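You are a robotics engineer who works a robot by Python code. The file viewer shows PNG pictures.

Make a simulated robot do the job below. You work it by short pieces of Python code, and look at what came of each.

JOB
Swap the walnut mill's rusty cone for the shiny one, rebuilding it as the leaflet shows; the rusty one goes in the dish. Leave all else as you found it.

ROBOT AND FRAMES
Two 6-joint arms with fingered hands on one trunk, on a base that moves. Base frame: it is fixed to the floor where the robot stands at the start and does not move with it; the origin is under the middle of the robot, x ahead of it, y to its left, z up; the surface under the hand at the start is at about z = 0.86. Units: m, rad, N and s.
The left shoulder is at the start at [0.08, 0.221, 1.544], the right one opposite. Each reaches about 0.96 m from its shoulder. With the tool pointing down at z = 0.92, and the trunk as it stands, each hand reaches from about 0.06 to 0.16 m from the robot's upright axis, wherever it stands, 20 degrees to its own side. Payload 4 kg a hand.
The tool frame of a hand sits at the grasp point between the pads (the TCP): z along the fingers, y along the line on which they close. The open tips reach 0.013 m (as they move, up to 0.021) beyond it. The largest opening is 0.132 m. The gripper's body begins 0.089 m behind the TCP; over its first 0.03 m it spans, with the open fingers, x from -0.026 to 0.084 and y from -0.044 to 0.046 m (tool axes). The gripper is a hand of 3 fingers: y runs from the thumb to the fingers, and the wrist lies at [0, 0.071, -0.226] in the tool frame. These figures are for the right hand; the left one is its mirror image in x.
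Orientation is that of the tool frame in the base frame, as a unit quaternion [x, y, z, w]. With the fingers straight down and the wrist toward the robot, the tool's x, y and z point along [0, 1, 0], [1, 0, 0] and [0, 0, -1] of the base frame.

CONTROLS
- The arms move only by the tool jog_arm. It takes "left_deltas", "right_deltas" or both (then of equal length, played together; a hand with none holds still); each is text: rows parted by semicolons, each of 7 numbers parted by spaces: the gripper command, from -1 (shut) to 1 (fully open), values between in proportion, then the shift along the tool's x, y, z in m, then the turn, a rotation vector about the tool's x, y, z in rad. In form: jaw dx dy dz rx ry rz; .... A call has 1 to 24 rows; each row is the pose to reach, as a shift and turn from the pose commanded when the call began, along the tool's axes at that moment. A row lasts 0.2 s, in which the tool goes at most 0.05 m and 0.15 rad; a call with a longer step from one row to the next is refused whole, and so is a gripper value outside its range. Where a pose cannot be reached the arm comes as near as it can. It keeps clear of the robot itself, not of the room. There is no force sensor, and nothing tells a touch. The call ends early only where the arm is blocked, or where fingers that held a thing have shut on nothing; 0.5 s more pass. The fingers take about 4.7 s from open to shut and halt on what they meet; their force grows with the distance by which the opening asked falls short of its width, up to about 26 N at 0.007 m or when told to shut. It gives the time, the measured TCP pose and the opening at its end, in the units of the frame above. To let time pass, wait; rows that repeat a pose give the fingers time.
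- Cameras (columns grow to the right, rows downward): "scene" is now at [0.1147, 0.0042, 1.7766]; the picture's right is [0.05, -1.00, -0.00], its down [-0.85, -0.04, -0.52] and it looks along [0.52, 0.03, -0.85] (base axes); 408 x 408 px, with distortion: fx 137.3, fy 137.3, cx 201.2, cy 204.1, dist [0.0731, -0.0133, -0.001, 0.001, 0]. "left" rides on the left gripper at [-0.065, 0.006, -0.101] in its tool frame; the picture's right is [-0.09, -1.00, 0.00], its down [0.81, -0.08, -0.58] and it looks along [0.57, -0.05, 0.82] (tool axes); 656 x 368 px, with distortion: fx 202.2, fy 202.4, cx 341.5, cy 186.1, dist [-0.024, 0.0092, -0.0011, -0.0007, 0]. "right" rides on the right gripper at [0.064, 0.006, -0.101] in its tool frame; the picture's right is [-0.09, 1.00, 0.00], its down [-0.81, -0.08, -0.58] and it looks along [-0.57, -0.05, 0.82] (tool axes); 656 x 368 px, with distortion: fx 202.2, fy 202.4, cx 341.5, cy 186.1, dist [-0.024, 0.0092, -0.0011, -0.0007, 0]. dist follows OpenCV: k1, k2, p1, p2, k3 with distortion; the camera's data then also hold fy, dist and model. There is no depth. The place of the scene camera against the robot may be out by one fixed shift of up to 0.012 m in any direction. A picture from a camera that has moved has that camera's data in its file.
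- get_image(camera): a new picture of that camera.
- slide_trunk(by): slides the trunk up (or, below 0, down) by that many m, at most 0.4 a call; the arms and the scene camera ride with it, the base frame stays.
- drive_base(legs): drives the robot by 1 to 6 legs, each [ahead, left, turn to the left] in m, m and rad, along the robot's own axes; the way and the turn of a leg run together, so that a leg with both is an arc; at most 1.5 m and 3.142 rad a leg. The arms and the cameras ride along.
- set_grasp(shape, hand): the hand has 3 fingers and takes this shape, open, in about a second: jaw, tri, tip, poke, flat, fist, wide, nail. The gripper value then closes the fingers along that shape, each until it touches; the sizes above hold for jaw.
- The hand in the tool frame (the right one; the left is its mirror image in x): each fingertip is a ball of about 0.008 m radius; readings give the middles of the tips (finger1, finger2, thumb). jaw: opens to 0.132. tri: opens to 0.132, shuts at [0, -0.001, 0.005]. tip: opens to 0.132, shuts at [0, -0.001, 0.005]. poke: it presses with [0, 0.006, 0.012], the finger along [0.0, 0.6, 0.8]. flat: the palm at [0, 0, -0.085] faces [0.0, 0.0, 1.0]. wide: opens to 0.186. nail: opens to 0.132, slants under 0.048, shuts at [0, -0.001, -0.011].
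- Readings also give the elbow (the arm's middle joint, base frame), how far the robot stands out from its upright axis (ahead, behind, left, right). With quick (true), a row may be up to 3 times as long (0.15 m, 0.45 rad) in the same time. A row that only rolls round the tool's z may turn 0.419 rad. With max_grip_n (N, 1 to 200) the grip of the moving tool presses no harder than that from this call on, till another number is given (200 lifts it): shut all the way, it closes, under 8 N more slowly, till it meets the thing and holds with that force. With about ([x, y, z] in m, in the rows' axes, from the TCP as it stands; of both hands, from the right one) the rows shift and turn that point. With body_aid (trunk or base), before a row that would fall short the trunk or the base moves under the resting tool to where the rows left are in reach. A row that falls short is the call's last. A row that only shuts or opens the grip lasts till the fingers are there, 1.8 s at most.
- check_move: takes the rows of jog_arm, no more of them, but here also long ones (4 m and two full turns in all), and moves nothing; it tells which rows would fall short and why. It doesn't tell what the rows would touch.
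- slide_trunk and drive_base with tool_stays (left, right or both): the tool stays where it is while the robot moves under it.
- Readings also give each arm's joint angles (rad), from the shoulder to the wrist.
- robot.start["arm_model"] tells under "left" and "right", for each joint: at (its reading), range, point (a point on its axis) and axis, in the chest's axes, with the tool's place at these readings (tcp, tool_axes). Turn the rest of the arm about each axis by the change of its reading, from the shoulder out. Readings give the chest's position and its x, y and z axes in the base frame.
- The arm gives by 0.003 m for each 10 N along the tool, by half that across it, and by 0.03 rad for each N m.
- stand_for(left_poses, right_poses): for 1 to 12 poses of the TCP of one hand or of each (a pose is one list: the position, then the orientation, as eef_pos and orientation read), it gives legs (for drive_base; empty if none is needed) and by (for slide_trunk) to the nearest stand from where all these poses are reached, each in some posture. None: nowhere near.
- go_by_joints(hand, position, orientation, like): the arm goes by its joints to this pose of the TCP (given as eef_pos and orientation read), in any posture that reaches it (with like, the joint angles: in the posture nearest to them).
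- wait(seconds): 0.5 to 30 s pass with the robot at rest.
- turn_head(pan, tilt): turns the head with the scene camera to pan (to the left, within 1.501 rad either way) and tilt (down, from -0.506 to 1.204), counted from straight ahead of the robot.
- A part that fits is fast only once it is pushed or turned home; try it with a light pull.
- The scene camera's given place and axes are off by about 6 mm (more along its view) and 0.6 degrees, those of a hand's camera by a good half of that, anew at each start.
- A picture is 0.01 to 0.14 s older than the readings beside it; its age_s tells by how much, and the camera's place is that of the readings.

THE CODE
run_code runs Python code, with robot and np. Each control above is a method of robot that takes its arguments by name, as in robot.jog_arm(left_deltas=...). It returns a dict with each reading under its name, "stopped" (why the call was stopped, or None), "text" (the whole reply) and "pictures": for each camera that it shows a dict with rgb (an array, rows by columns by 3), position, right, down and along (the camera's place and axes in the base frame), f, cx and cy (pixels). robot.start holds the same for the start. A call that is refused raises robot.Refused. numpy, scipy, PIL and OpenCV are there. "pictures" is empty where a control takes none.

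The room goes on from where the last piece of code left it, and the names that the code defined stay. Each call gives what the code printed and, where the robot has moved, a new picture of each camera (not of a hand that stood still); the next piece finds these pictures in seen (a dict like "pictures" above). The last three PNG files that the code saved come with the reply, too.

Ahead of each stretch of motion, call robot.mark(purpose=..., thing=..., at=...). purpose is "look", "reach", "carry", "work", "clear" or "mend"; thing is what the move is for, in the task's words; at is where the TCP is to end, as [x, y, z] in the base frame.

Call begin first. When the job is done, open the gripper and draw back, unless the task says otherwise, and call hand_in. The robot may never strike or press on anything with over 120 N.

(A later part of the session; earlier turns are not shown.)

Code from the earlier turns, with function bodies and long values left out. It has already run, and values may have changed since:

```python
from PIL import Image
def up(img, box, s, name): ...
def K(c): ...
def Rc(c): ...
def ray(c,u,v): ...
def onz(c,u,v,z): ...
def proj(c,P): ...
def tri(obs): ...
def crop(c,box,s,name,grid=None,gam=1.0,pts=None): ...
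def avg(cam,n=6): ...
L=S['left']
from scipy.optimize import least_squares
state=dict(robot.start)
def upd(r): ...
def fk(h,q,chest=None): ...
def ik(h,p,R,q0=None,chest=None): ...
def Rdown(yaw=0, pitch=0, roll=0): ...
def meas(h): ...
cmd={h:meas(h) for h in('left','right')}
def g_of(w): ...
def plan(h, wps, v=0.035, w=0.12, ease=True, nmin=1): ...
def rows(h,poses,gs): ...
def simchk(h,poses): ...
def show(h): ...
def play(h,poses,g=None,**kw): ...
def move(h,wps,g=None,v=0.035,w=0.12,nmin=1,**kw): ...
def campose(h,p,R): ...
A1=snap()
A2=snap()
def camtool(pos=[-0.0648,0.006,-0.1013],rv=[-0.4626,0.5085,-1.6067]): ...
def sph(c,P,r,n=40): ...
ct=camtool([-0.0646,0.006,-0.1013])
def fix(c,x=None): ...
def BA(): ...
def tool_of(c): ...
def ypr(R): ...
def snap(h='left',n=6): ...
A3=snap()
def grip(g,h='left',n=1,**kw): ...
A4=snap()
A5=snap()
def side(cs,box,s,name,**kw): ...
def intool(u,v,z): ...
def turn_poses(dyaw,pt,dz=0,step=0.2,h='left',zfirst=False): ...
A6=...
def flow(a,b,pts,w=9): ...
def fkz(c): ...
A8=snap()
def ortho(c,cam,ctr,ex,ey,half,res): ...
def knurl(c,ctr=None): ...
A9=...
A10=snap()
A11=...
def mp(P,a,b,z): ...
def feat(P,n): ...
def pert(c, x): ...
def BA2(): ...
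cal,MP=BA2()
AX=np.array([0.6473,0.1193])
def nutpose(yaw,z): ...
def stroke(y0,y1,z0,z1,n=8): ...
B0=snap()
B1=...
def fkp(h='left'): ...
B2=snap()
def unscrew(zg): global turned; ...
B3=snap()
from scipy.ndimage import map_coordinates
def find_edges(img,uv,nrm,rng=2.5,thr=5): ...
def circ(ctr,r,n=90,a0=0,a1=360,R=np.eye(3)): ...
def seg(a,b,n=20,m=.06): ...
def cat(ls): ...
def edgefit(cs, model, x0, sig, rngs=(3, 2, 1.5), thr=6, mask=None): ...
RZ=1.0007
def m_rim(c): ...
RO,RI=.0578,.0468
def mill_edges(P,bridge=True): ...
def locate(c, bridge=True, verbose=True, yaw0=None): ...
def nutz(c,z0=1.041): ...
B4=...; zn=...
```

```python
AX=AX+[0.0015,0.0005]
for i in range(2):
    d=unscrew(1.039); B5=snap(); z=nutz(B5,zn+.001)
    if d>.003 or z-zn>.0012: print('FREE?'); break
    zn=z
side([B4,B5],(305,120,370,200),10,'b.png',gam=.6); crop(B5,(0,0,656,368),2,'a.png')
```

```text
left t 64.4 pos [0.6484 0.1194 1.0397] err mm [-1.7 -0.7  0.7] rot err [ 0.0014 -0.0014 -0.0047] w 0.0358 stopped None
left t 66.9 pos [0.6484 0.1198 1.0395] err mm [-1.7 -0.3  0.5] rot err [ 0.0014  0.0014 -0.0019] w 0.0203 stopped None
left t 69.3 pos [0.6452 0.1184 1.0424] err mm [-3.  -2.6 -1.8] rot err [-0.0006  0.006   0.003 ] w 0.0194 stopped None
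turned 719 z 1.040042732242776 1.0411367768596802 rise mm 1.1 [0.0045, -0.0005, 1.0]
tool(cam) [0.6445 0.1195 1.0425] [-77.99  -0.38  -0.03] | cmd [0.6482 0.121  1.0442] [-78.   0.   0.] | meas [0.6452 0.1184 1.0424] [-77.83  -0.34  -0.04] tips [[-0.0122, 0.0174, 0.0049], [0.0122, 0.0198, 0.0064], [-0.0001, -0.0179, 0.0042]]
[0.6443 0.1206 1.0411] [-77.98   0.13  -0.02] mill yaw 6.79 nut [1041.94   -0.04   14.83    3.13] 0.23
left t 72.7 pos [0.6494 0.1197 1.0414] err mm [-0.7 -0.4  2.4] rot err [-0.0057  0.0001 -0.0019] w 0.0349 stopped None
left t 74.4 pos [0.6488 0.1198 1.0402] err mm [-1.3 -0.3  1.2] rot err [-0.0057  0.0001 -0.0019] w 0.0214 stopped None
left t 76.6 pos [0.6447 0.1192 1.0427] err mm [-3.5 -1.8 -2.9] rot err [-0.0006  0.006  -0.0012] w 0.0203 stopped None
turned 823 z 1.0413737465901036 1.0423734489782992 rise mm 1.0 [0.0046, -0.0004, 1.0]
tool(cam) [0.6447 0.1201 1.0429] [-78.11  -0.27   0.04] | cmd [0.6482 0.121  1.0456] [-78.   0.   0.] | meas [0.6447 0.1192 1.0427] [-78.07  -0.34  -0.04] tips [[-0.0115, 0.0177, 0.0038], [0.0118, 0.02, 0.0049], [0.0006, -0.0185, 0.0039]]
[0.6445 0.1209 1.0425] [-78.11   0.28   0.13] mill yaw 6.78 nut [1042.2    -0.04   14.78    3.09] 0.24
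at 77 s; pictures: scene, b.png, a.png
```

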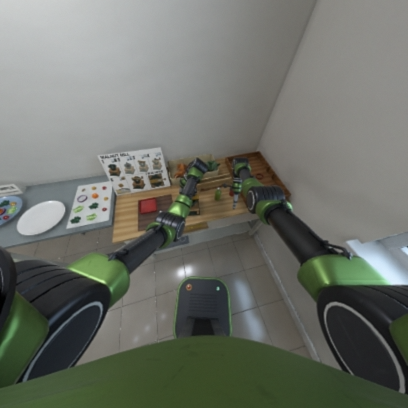

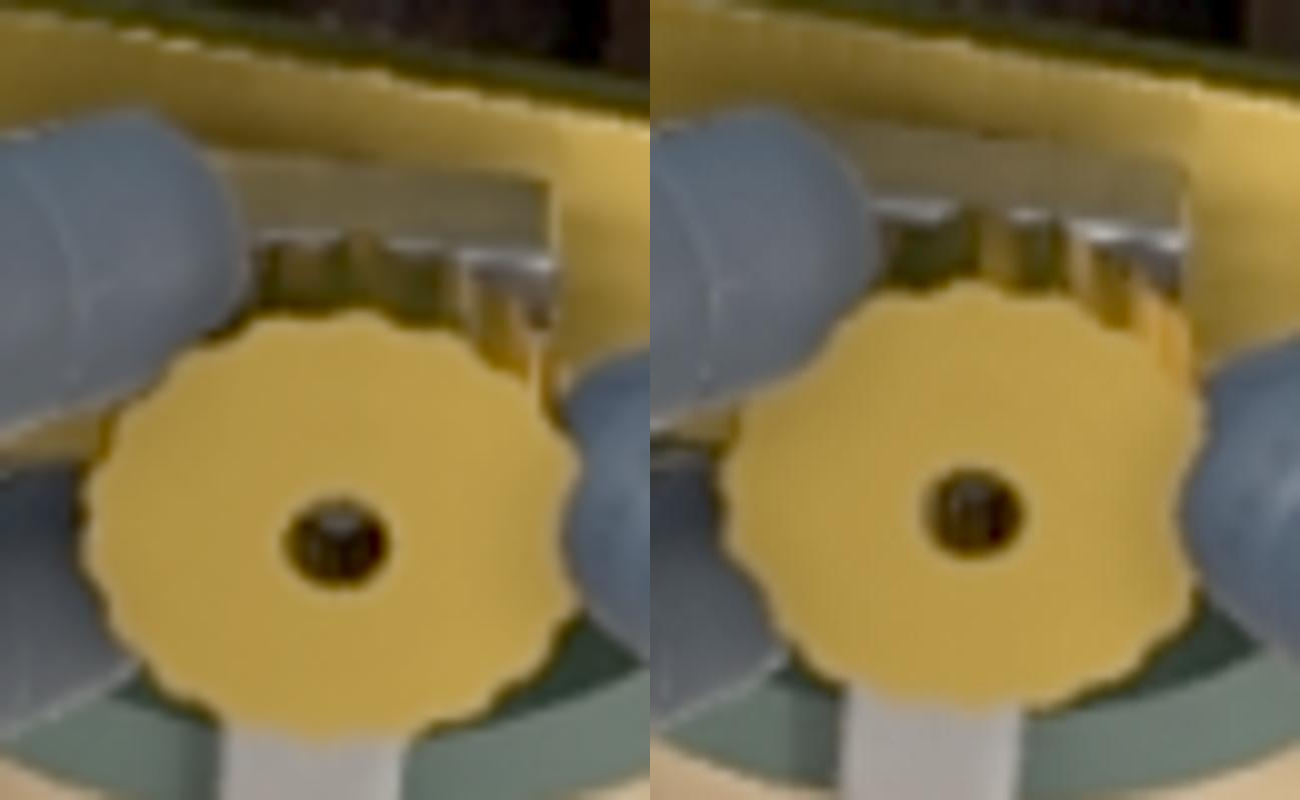

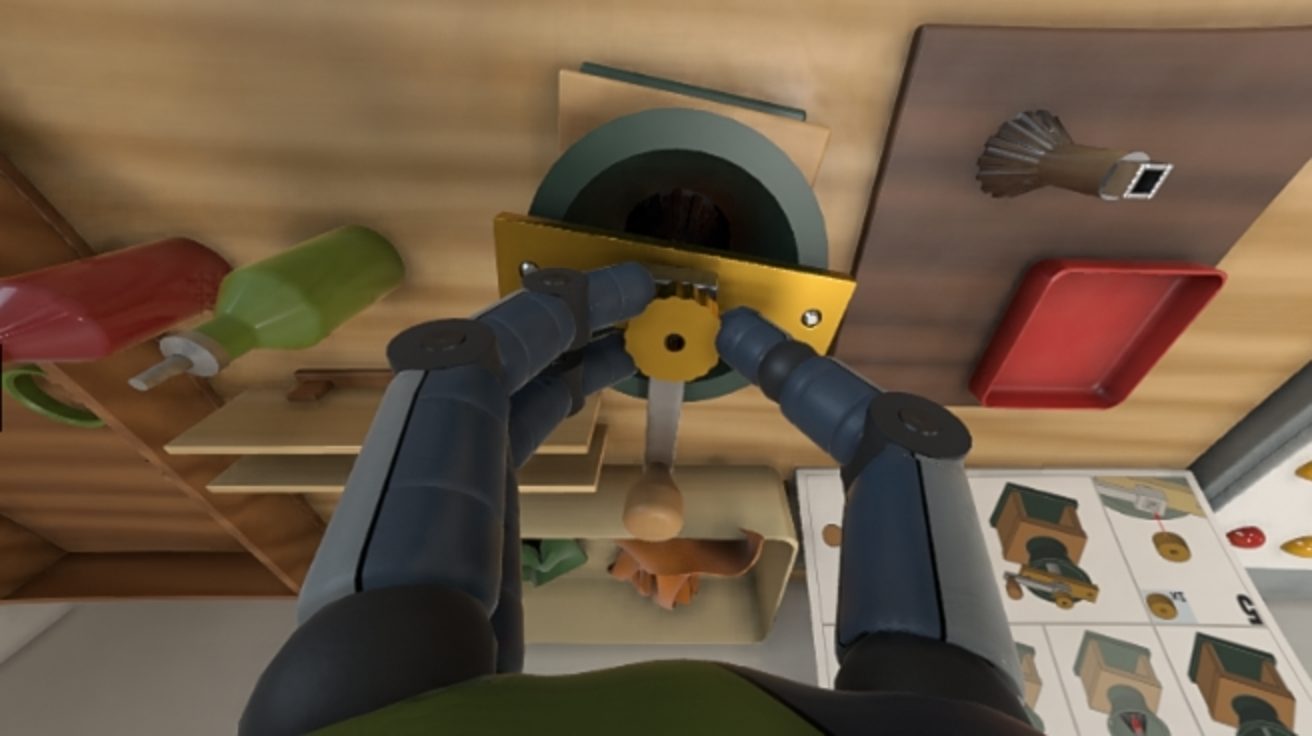

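```python
for i in range(3):
    d=unscrew(1.038+.0003*i); B6=snap(); z=nutz(B6,zn+.001)
    if d>.003 or z-zn>.0012 or z-zn<.0001: print('FREE?'); break
    zn=z
side([B5,B6],(305,120,370,200),10,'b.png',gam=.6); crop(B6,(0,0,656,368),2,'a.png')
```

```text
left t 79.8 pos [0.6495 0.1199 1.0386] err mm [-0.6 -0.2  0.6] rot err [0.0043 0.0013 0.001 ] w 0.0343 stopped None
left t 81.5 pos [0.6492 0.12   1.0382] err mm [-0.9 -0.1  0.2] rot err [0.0029 0.0028 0.001 ] w 0.021 stopped None
left t 83.8 pos [0.6459 0.1187 1.0414] err mm [-2.3 -2.3 -2.1] rot err [0.004  0.0004 0.0008] w 0.0201 stopped None
turned 927 z 1.0392761851839558 1.041426997006327 rise mm 2.2 [0.005, -0.0007, 1.0]
tool(cam) [0.6457 0.1205 1.0409] [-78.09  -0.04   0.12] | cmd [0.6482 0.121  1.0435] [-78.   0.   0.] | meas [0.6459 0.1187 1.0414] [-77.95  -0.02   0.23] tips [[-0.0125, 0.0163, 0.005], [0.0119, 0.0188, 0.0066], [0.0005, -0.019, 0.0024]]
[0.6448 0.1203 1.0411] [-78.09   0.49   0.55] mill yaw 6.74 nut [1042.42    0.24   14.84    3.13] 0.24
left t 87.0 pos [0.648  0.1199 1.0409] err mm [-2.1 -0.2  2.6] rot err [ 0.0028 -0.     -0.0019] w 0.035 stopped None
left t 88.3 pos [0.6475 0.1199 1.0406] err mm [-2.6 -0.2  2.3] rot err [ 0.0043  0.0013 -0.0019] w 0.021 stopped None
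left t 90.5 pos [0.6459 0.1206 1.0427] err mm [-2.3 -0.4 -1.5] rot err [ 0.0042 -0.0016  0.005 ] w 0.0196 stopped None
turned 1031 z 1.039985683192881 1.042119404672244 rise mm 2.1 [0.005, -0.0007, 1.0]
tool(cam) [0.6448 0.1209 1.043 ] [-77.87   0.06   0.27] | cmd [0.6482 0.121  1.0442] [-78.   0.   0.] | meas [0.6459 0.1206 1.0427] [-77.71   0.09   0.24] tips [[-0.0121, 0.0177, 0.0064], [0.0121, 0.0181, 0.0061], [-0.0003, -0.0194, 0.0036]]
[0.6456 0.1203 1.0419] [-77.86   0.54   0.72] mill yaw 6.86 nut [1042.69    0.15   14.83    3.12] 0.21
left t 93.8 pos [0.6492 0.1188 1.0408] err mm [-0.9 -1.3  2.2] rot err [ 0.0028 -0.     -0.0047] w 0.0359 stopped None
left t 95.0 pos [0.6488 0.1185 1.0404] err mm [-1.3 -1.6  1.8] rot err [ 0.0029  0.0028 -0.0019] w 0.023 stopped None
left t 97.2 pos [0.647  0.119  1.0498] err mm [-1.2 -2.   4.1] rot err [ 0.      0.     -0.0031] w 0.0225 stopped None
turned 1135 z 1.041538145354435 1.0488774980839655 rise mm 7.3 [0.0036, -0.0005, 1.0]
tool(cam) [0.6475 0.1205 1.0489] [-78.08   0.05   0.15] | cmd [0.6482 0.121  1.0457] [-78.   0.   0.] | meas [0.647  0.119  1.0498] [-78.18   0.     0.  ] tips [[-0.0119, 0.0165, 0.0048], [0.0115, 0.0184, 0.0045], [-0.0003, -0.019, 0.0028]]
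[0.647  0.1213 1.0493] [-78.08   0.52   0.17] mill yaw 6.90 nut [1045.91   -0.04   15.22    2.95] 0.44
FREE?
at 97 s; pictures: scene, left, b.png, a.png
```

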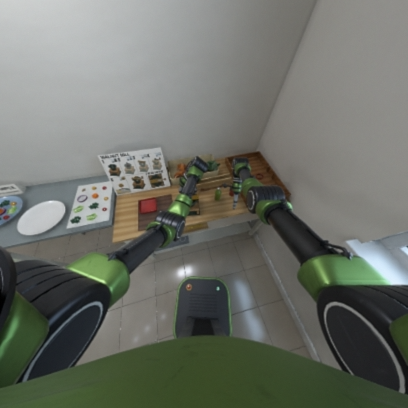

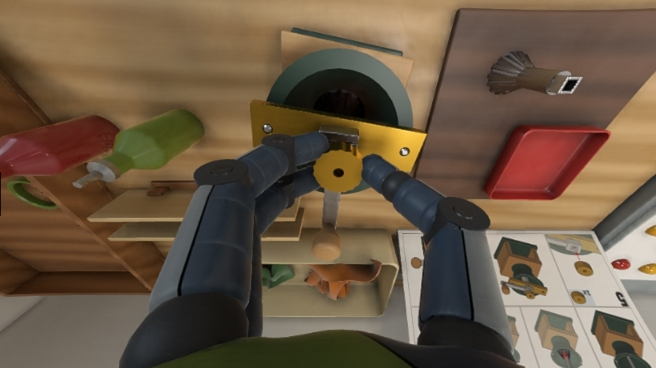

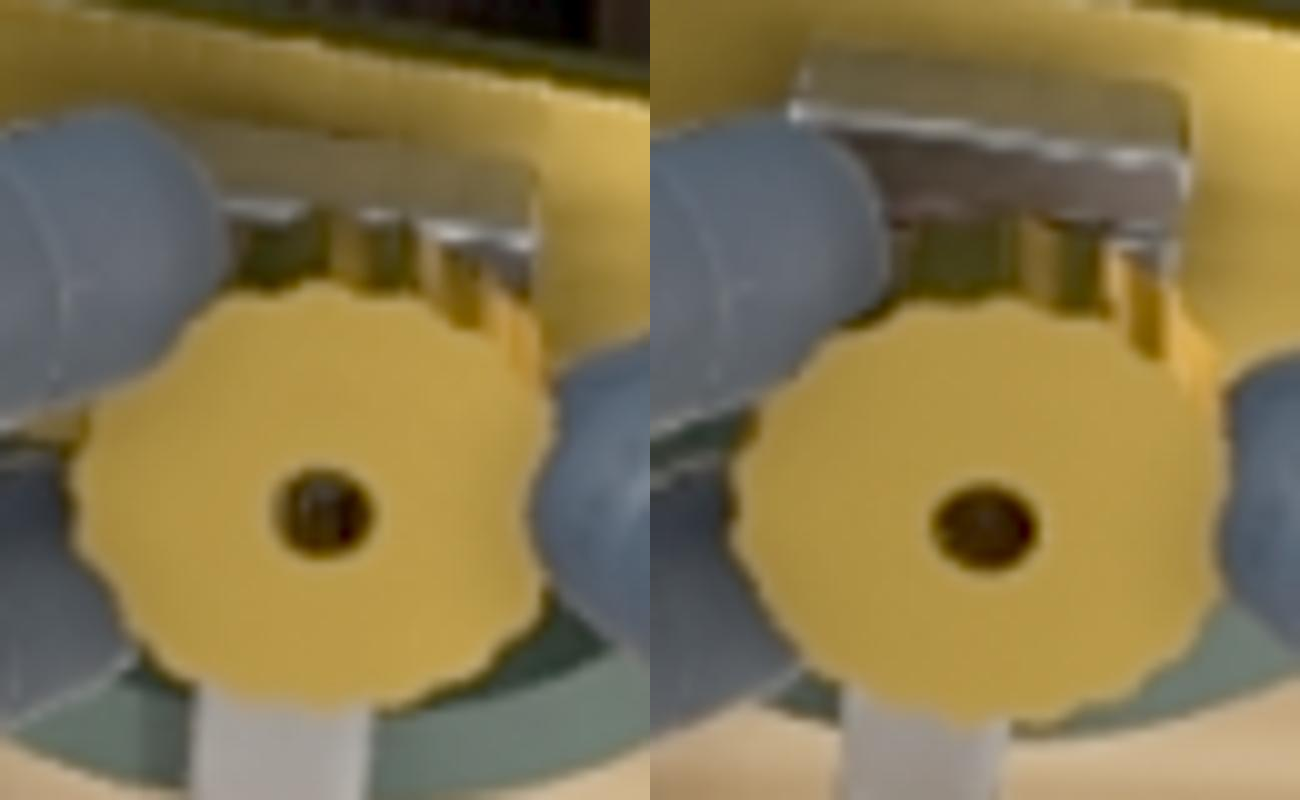

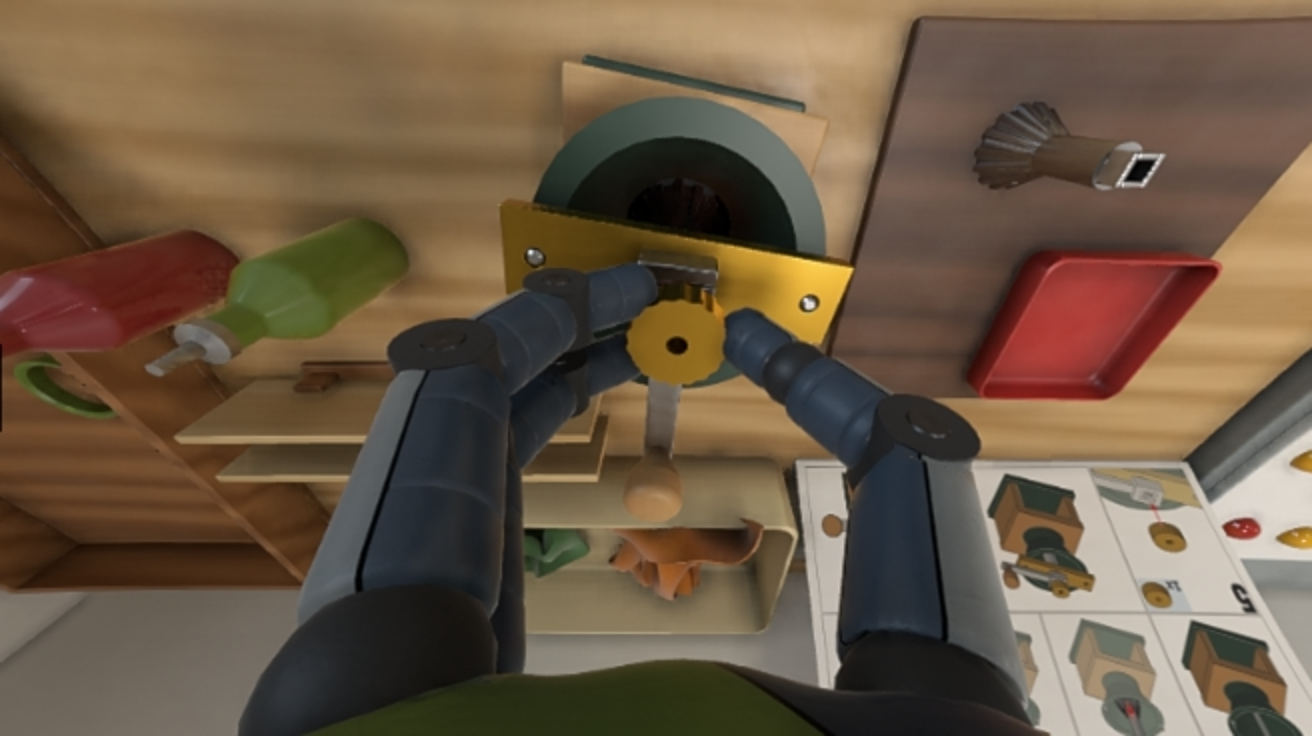

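```python
from PIL import ImageDraw
def omap(c,cam,ctr,half,res,name=None,gam=.8,step=.02,marks=[]):
    im=ortho(c,cam,ctr,[0,-1,0],[-1,0,0],half,res); im=Image.fromarray((255*(im/255.)**gam).astype(np.uint8)); d=ImageDraw.Draw(im)
    f=lambda x,y:((ctr[1]+half-y)/res,(ctr[0]+half-x)/res)
    for x in np.arange(np.ceil((ctr[0]-half)/step)*step,ctr[0]+half,step):
        d.text((2,f(x,0)[1]-5),'%.3f'%x,fill=(0,255,255))
        for y in np.arange(np.ceil((ctr[1]-half)/step)*step,ctr[1]+half,step):
            X,Y=f(x,y); d.ellipse([X-1,Y-1,X+1,Y+1],fill=(0,255,255)); d.text((X-12,2),'%.3f'%y,fill=(0,255,255))
    for m in marks: X,Y=f(m[0],m[1]); d.ellipse([X-2,Y-2,X+2,Y+2],fill=(255,0,255))
    if name: im.save(name)
    return im
omap(A1,fix(pert(A1,A1['e'])),[.64,.32,.87],.18,.0004,'a.png')
omap(B6,fix(pert(B6,B6['e'])),[.64,.32,.87],.18,.0004,'b.png')
print('matFR',tri([(fix(pert(A1,A1['e'])),247.5,120.3),(fix(B6),458,8.5)]))
# nut in hand
def nut_in_hand(c,x0=[.001,.001,-.003]):
    cam=fix(ct)
    m=lambda x:[(cam,*cat([circ(x[:3],.01484,144),circ(x[:3],.00315,30)]))]
    x,sd,res,uv=edgefit([c],m,x0,[.003]*3,(4,3,2,2)); print('nut in hand',x,sd,res); return x
nh=nut_in_hand(B6); p,R=B6['loc']; print(p+R@nh); nut_in_hand(A4); nut_in_hand(B5)
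crop(B6,(300,115,380,200),12,'c.png',grid=10,gam=.6,pts=np.vstack([proj(fix(ct),circ(nh+[0,0,h],.015,20,120,240)[0]) for h in(0,.012)]))
```

```text
matFR (array([0.5214, 0.215 , 0.8686]), [0.001, 0.001])
nut in hand [ 0.0028  0.0012 -0.0005] [0.0002 0.     0.0003] 0.28995620207415174
[0.65   0.1207 1.0498]
nut in hand [ 0.0004  0.0013 -0.0032] [0.0001 0.     0.0002] 0.2382219454463072
nut in hand [0.0028 0.002  0.0009] [0.0002 0.     0.0003] 0.2672177909705711
at 97 s; pictures: a.png, b.png, c.png
```

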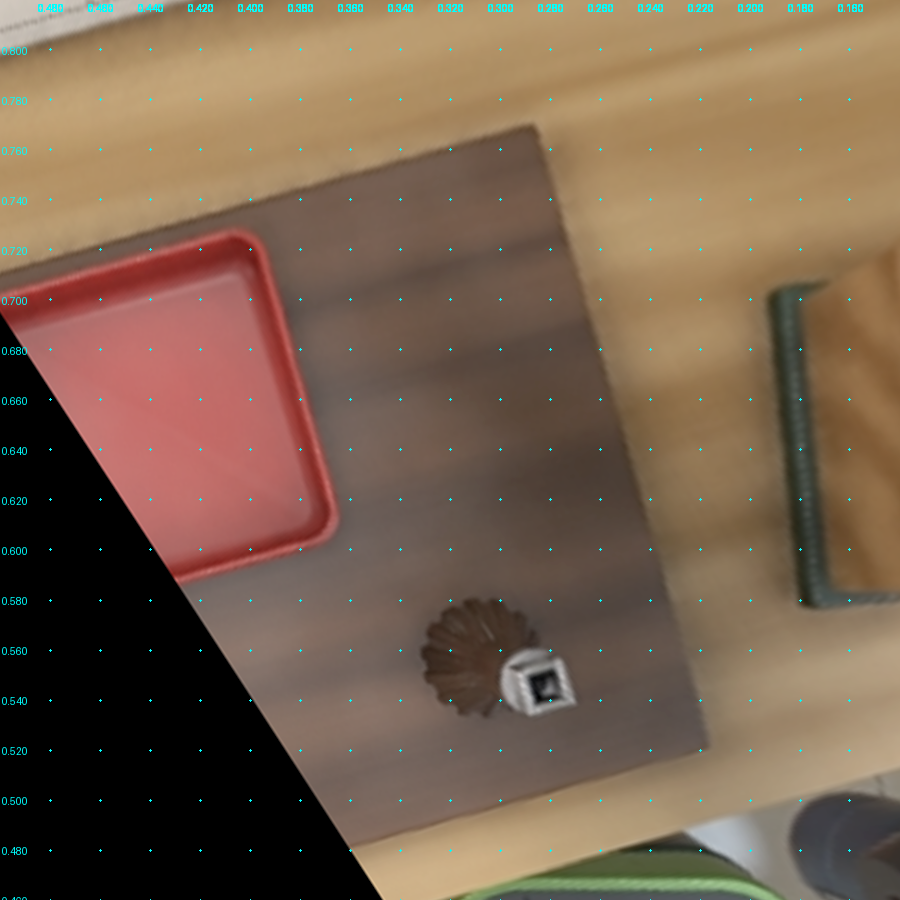

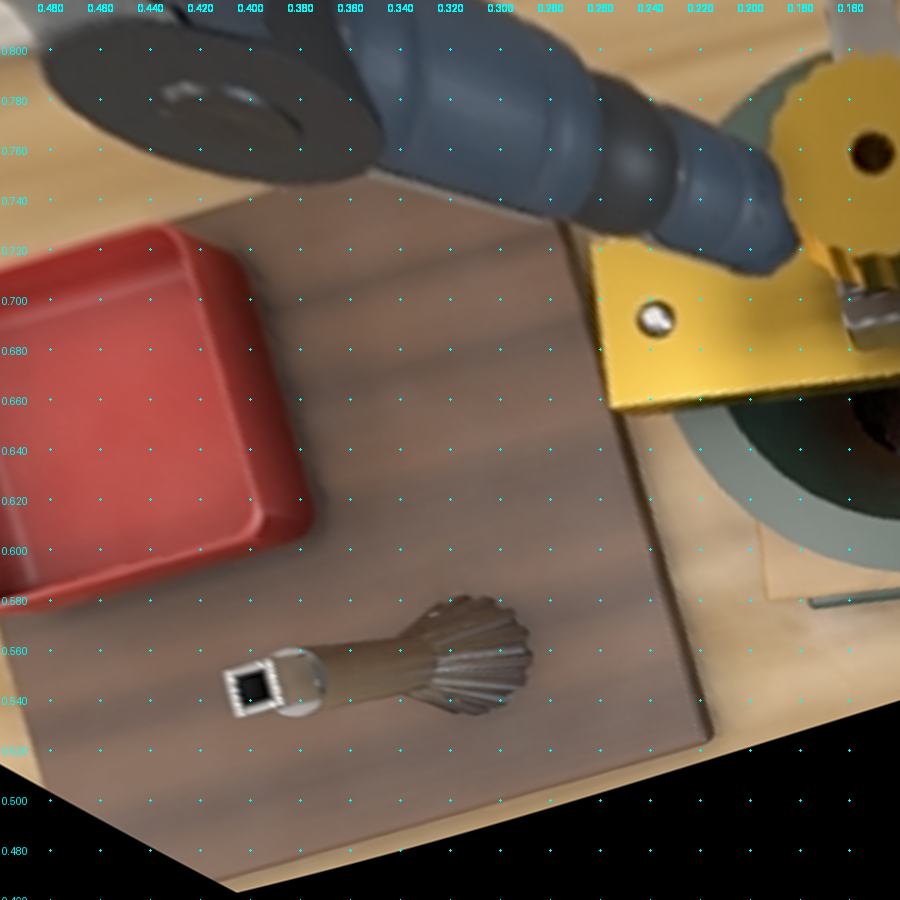

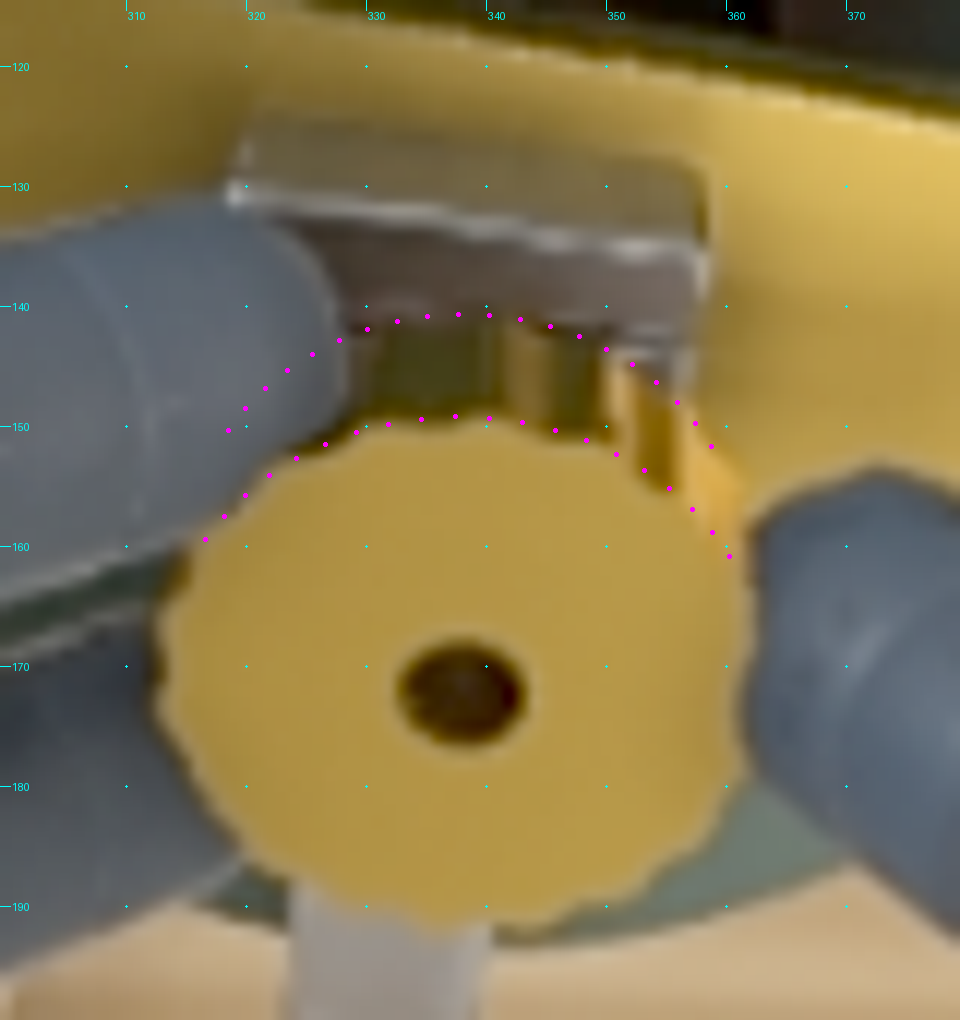

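```python
NUT=np.array([0.548,0.250]); YN=-150
robot.mark(purpose='carry',thing='cap nut of the walnut mill',at=[*NUT,0.884])
p=cmd['left'][0]
r=move('left',[([p[0],p[1],1.066],Rdown(-92)),([0.575,0.215,1.055],Rdown(-128)),([*NUT,0.98],Rdown(-147)),([*NUT,0.895],Rdown(YN))],v=0.03,w=0.12)
C1=snap(); print(fkp()); nut_in_hand(C1); crop(C1,(0,0,656,368),2,'a.png',gam=.8)
```

```text
n 15 maxerr 0.0000 qmin [-0.29  0.07  0.    1.04 -0.72 -1.95 -2.5 ] qmax [-0.01  0.66  0.    1.75 -0.4  -0.95 -1.31]
left t 101.2 pos [0.5485 0.2506 0.8977] err mm [0.5 0.6 2.7] rot err [ 0.0007 -0.0027 -0.0018] w 0.0232 stopped None
tool(cam) [0.5468 0.2503 0.8985] [-150.14   -0.02   -0.04] | cmd [0.548 0.25  0.895] [-150.    0.   -0.] | meas [0.5485 0.2506 0.8977] [-150.1     0.16    0.04] tips [[-0.0119, 0.0165, 0.0048], [0.0115, 0.0184, 0.0045], [-0.0003, -0.019, 0.0028]]
[0.5469 0.25   0.8974]
nut in hand [ 0.0023  0.0008 -0.0012] [0.0001 0.     0.0002] 0.24075408917557514
at 101 s; pictures: scene, left, a.png
```

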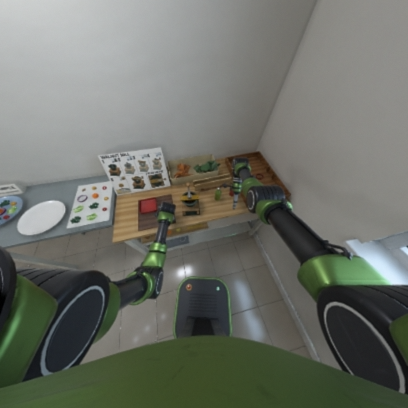

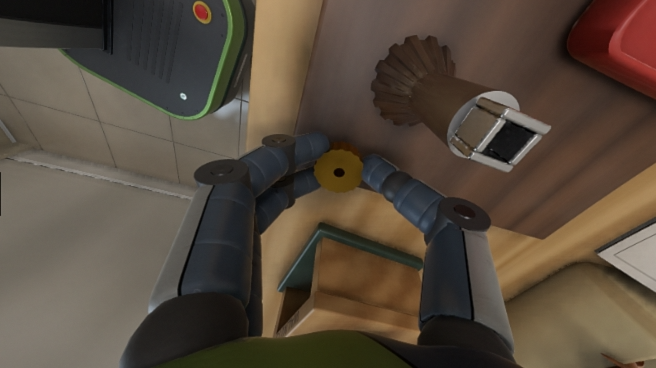

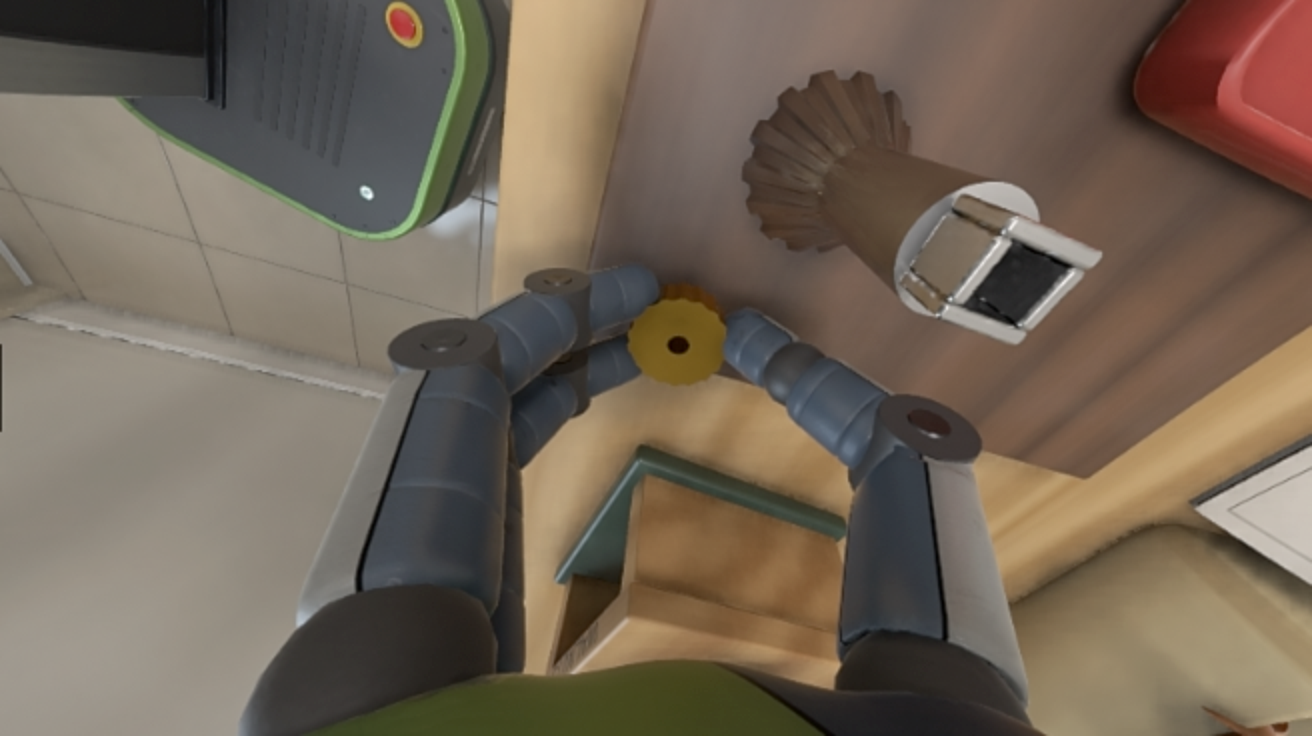

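```python
cA1=fix(pert(A1,A1['e'])); cC1=fix(C1); cL=fix(pert(L,L['e']))
print('mat',tri([(cA1,395.5,162.3),(cC1,543,238.5),(cL,361,157.5)]))
print('base',tri([(cA1,272,154.7),(cC1,321,222)]))
pts=np.vstack([proj(cC1,circ([.5568,.3085,z],r,36)[0]) for z,r in((.87,.0235),(.944,.0115))]+[proj(cC1,[[.5568,.3085,.956]])])
crop(C1,(360,25,560,185),7.5,'a.png',grid=10,gam=.7,pts=pts)
```

```text
mat (array([0.7685, 0.2867, 0.8712]), [0.0003, 0.0003, 0.0006])
base (array([0.5761, 0.1768, 0.8665]), [0.0006, 0.0006])
at 101 s; pictures: a.png
```

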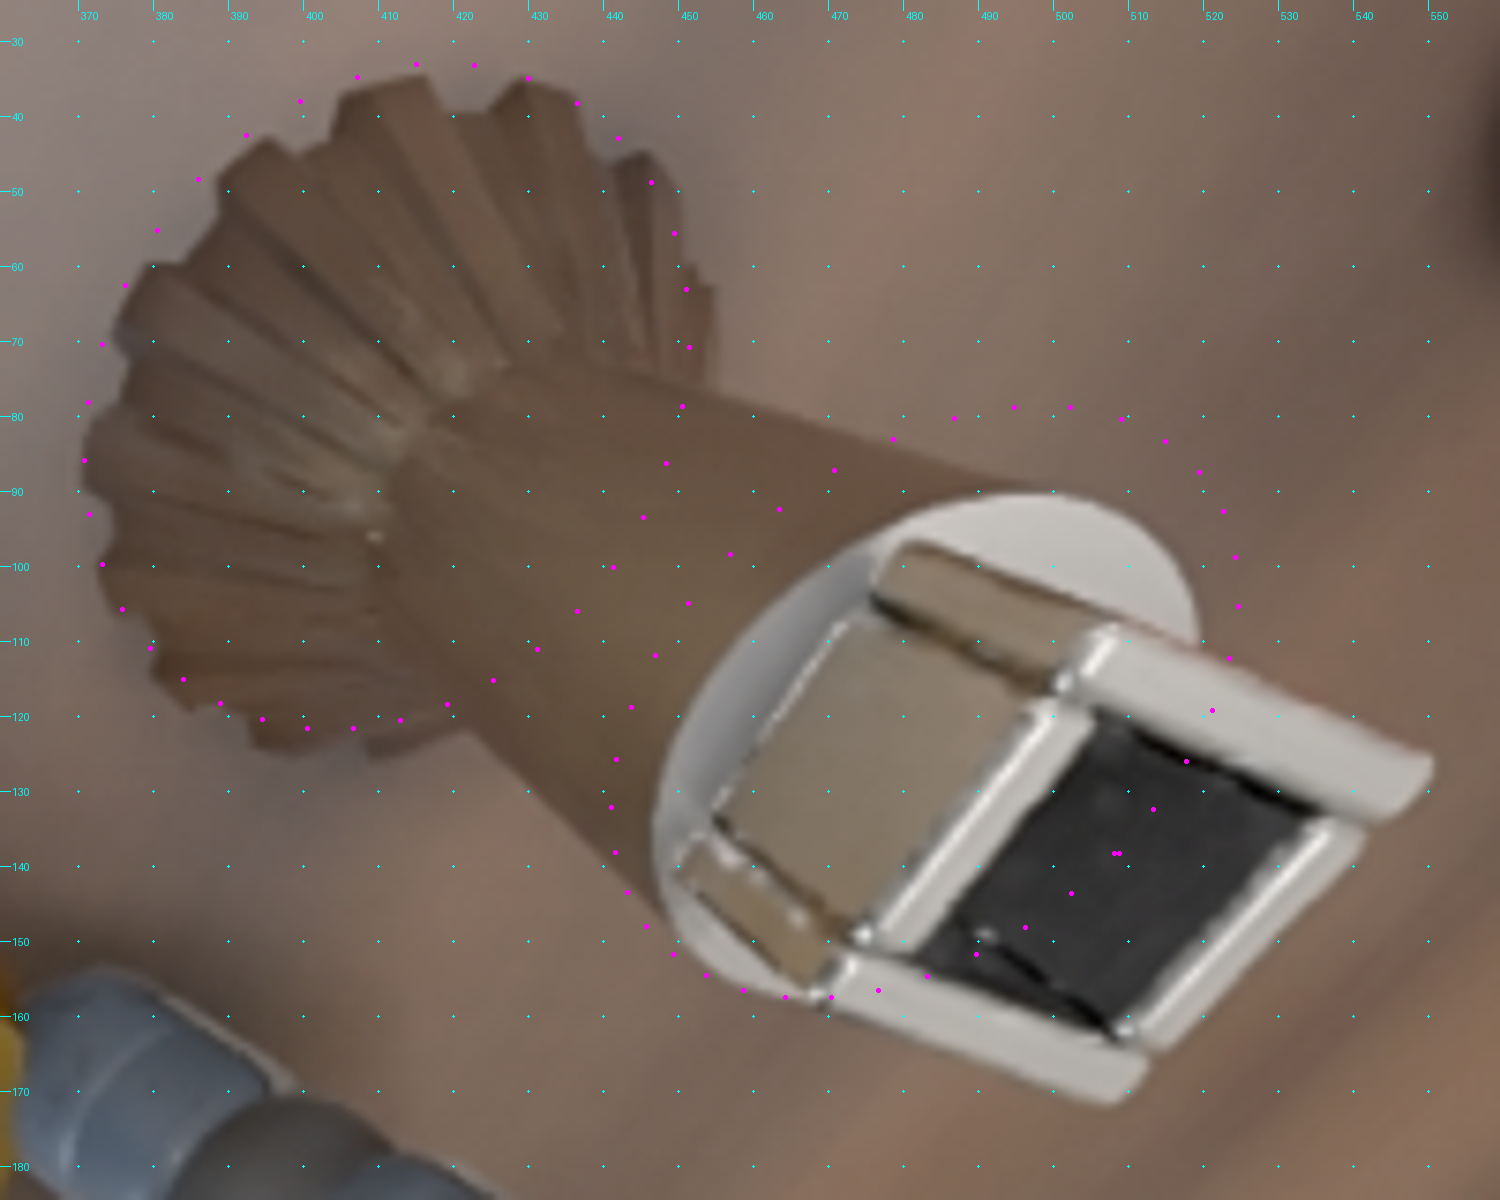

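```python
r=move('left',[([*NUT,0.8825],None)],v=0.005)
print(fkp(),state['chest axes'][2])
robot.mark(purpose='clear',thing='cap nut of the walnut mill',at=[*NUT,0.98])
r=grip(g_of(0.038))
C2=snap(); nh=nut_in_hand(C2,[.002,.001,.001]); p,R=C2['tool']; NUTW=p+R@nh; print(NUTW); crop(C2,(240,90,440,250),5,'a.png',gam=.8)
cB6=fix(pert(B6,B6['e'])); cB5=fix(pert(B5,B5['e']))
omap(B5,cB5,[.69,.125,1.025],.07,.00014,'b.png',step=.01)
omap(A3,fix(pert(A3,A3['e'])),[.65,.08,1.025],.07,.00014,'c.png',step=.01)
for z in(1.025,1.06):
  for yaw in(-79,-90): print(z,yaw,ik('left',np.array([.6846,.1267,z]),Rdown(yaw)))
```

```text
n 4 maxerr 0.0000 qmin [-0.01  0.08  0.    1.4  -0.43 -0.94 -2.46] qmax [-0.01  0.09  0.    1.44 -0.42 -0.91 -2.44]
left t 102.5 pos [0.5479 0.25   0.8861] err mm [-0.1  0.   3.6] rot err [ 0.0007 -0.0027 -0.0018] w 0.0229 stopped None
[0.5492 0.2496 0.8856] [0.0027, 0.0002, 1.0]
left t 104.2 pos [0.5485 0.2494 0.8847] err mm [ 0.5 -0.6  2.2] rot err [ 0.      0.     -0.0018] w 0.0322 stopped None
tool(cam) [0.5492 0.2499 0.8858] [-150.17    0.16   -0.04] | cmd [0.548  0.25   0.8825] [-150.    0.   -0.] | meas [0.5485 0.2494 0.8847] [-150.1    0.    -0. ] tips [[-0.012, 0.0189, 0.003], [0.0115, 0.0209, 0.0032], [0.0, -0.0189, 0.0013]]
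nut in hand [ 0.0016  0.0022 -0.0016] [0.0001 0.     0.0002] 0.240753707317638
[0.5482 0.2474 0.8874]
1.025 -79 (array([-0.258 ,  0.8294,  0.    ,  0.6537, -0.6335, -1.7844, -1.1629]), np.float64(2.4308821507291345e-09))
1.025 -90 (array([-0.2655,  0.7609,  0.    ,  0.7816, -0.6775, -1.7188, -1.348 ]), np.float64(1.1611565385626994e-12))
1.06 -79 (array([-0.258 ,  0.8041,  0.    ,  0.8039, -0.6538, -1.8844, -1.2405]), np.float64(8.301910445645006e-13))
1.06 -90 (array([-0.2655,  0.7481,  0.    ,  0.9072, -0.6913, -1.8062, -1.4206]), np.float64(7.157863682319435e-09))
at 104 s; pictures: scene, left, a.png, b.png, c.png
```

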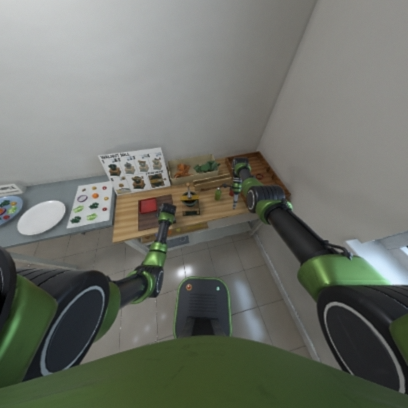

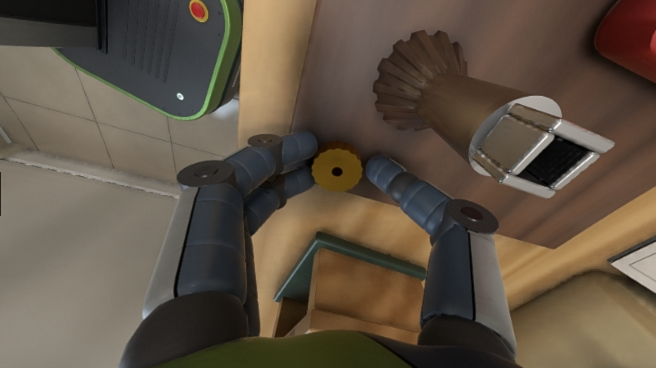

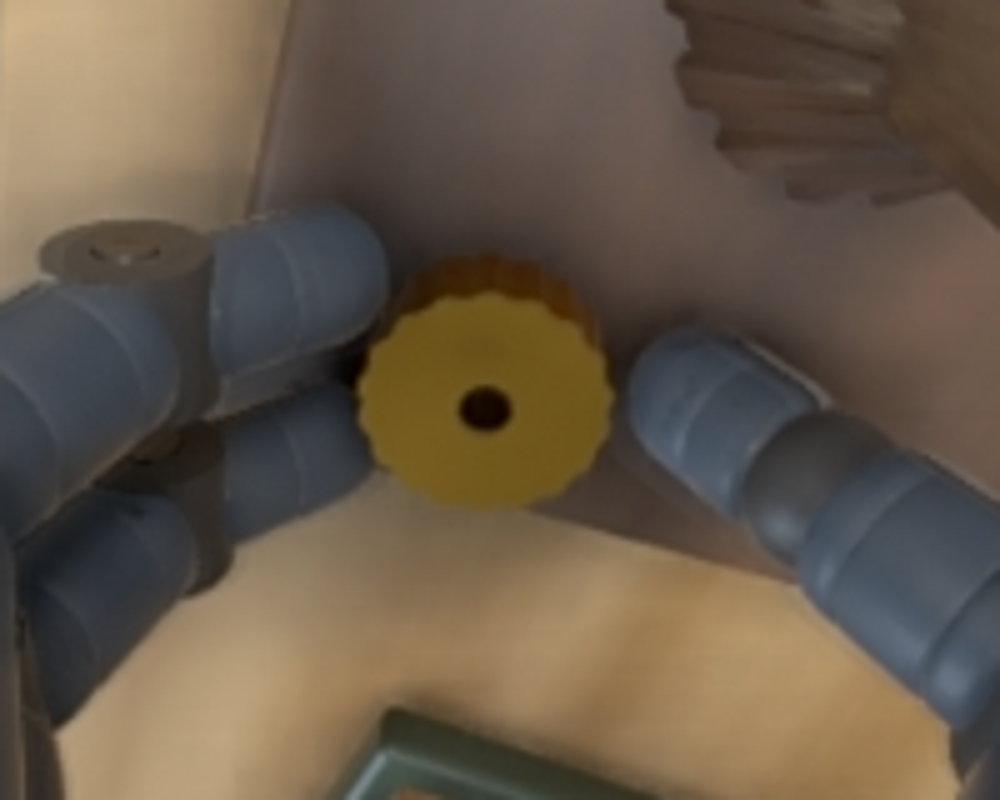

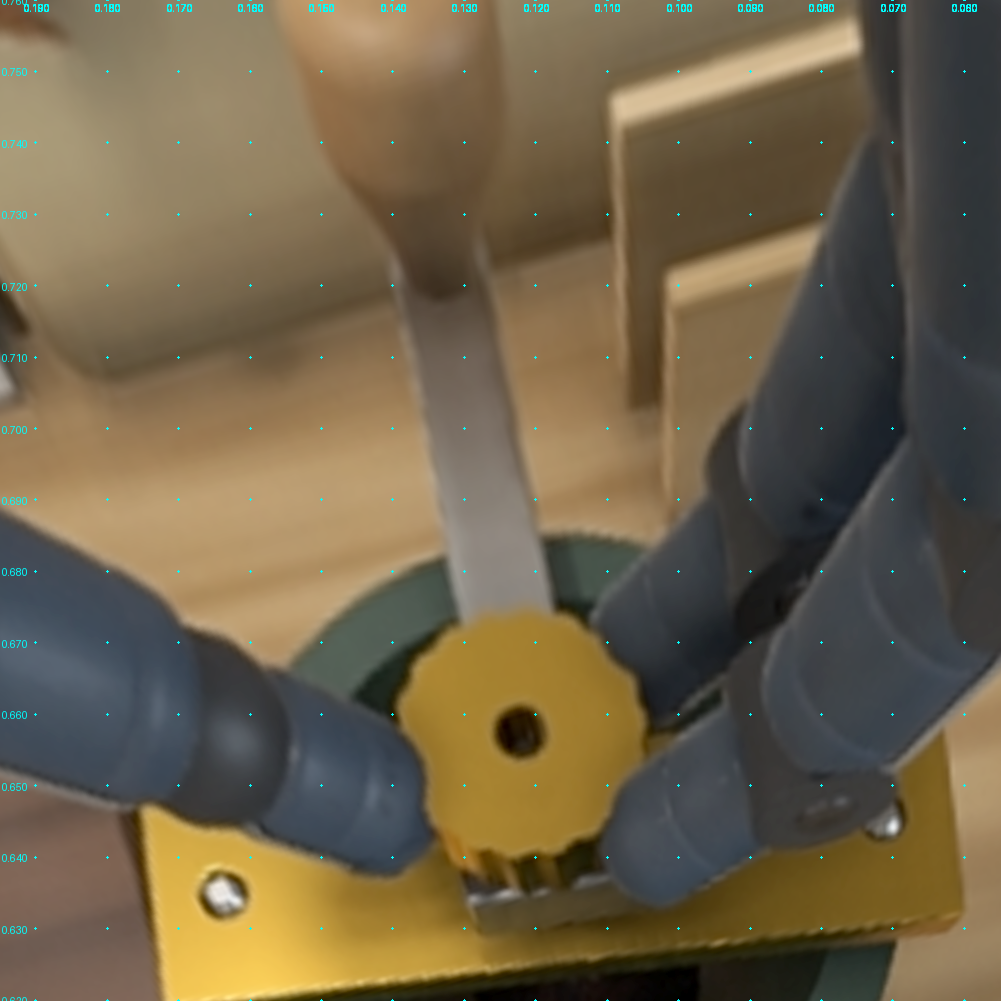

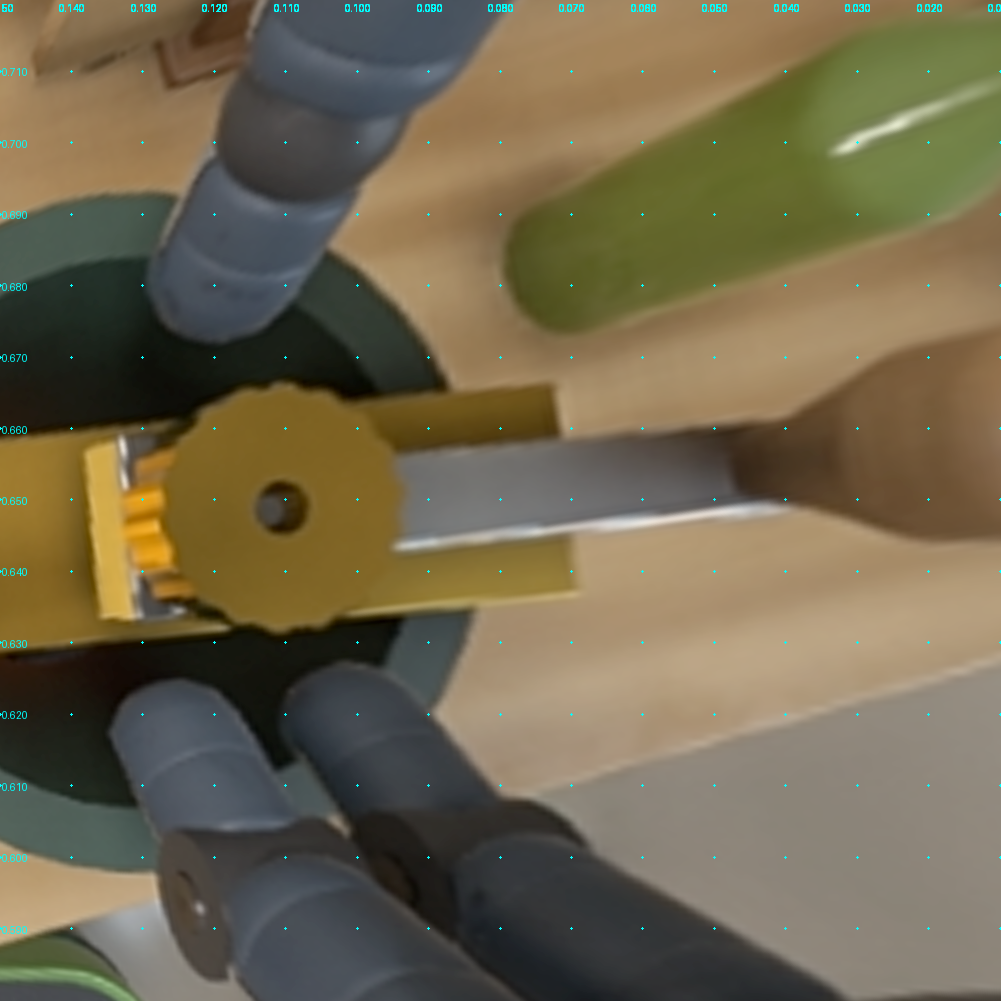

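```python
AXM=np.array([MP['cx'],MP['cy']])
def dirv(a): return np.array([np.cos(np.radians(a)),np.sin(np.radians(a))])
ca=10.0; G=AXM+0.038*dirv(ca)
robot.mark(purpose='reach',thing='crank of the walnut mill',at=[*G,1.026])
p1=[(np.array([*NUT,z]),Rdown(YN)) for z in(.886,.890,.899)]
sv=cmd['left'];cmd['left']=p1[-1]
p2=plan('left',[([*NUT,0.99],Rdown(-146)),([0.60,0.205,1.068],Rdown(-122)),([0.672,0.14,1.066],Rdown(-90)),([*G,1.046],Rdown(ca-90))],v=0.035,w=0.12);cmd['left']=sv
if simchk('left',p1+p2):
    r=play('left',p1+p2,[g_of(.04)]*5+[g_of(.032)]*(len(p2)-2))
    D1=snap(); cD1,_=locate(D1); crop(D1,(260,0,420,220),6,'a.png',grid=10,gam=.8)
    omap(D1,cD1,[.68,.125,1.025],.06,.00012,'b.png',step=.01)
```

```text
n 17 maxerr 0.0000 qmin [-0.26  0.07  0.    0.76 -0.72 -1.85 -2.5 ] qmax [-0.01  0.81  0.    1.75 -0.4  -0.92 -1.23]
left t 109.0 pos [0.6847 0.1239 1.0477] err mm [-0.  -2.1  1.7] rot err [ 0.0022 -0.0018 -0.0043] w 0.0314 stopped None
tool(cam) [0.6842 0.1262 1.0489] [-80.25   0.18   0.06] | cmd [0.6847 0.126  1.046 ] [-80.   0.   0.] | meas [0.6847 0.1239 1.0477] [-80.24   0.1    0.12] tips [[-0.012, 0.0239, 0.0047], [0.0116, 0.0237, 0.0043], [-0.0004, -0.0243, 0.0042]]
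located [0.684  0.1268 1.0478] [-80.25   0.54   0.12] mill yaw 6.94 res 0.14 e [-0.0002  0.0007 -0.0011  0.0011 -0.0063 -0.    ]
at 109 s; pictures: scene, left, a.png, b.png
```

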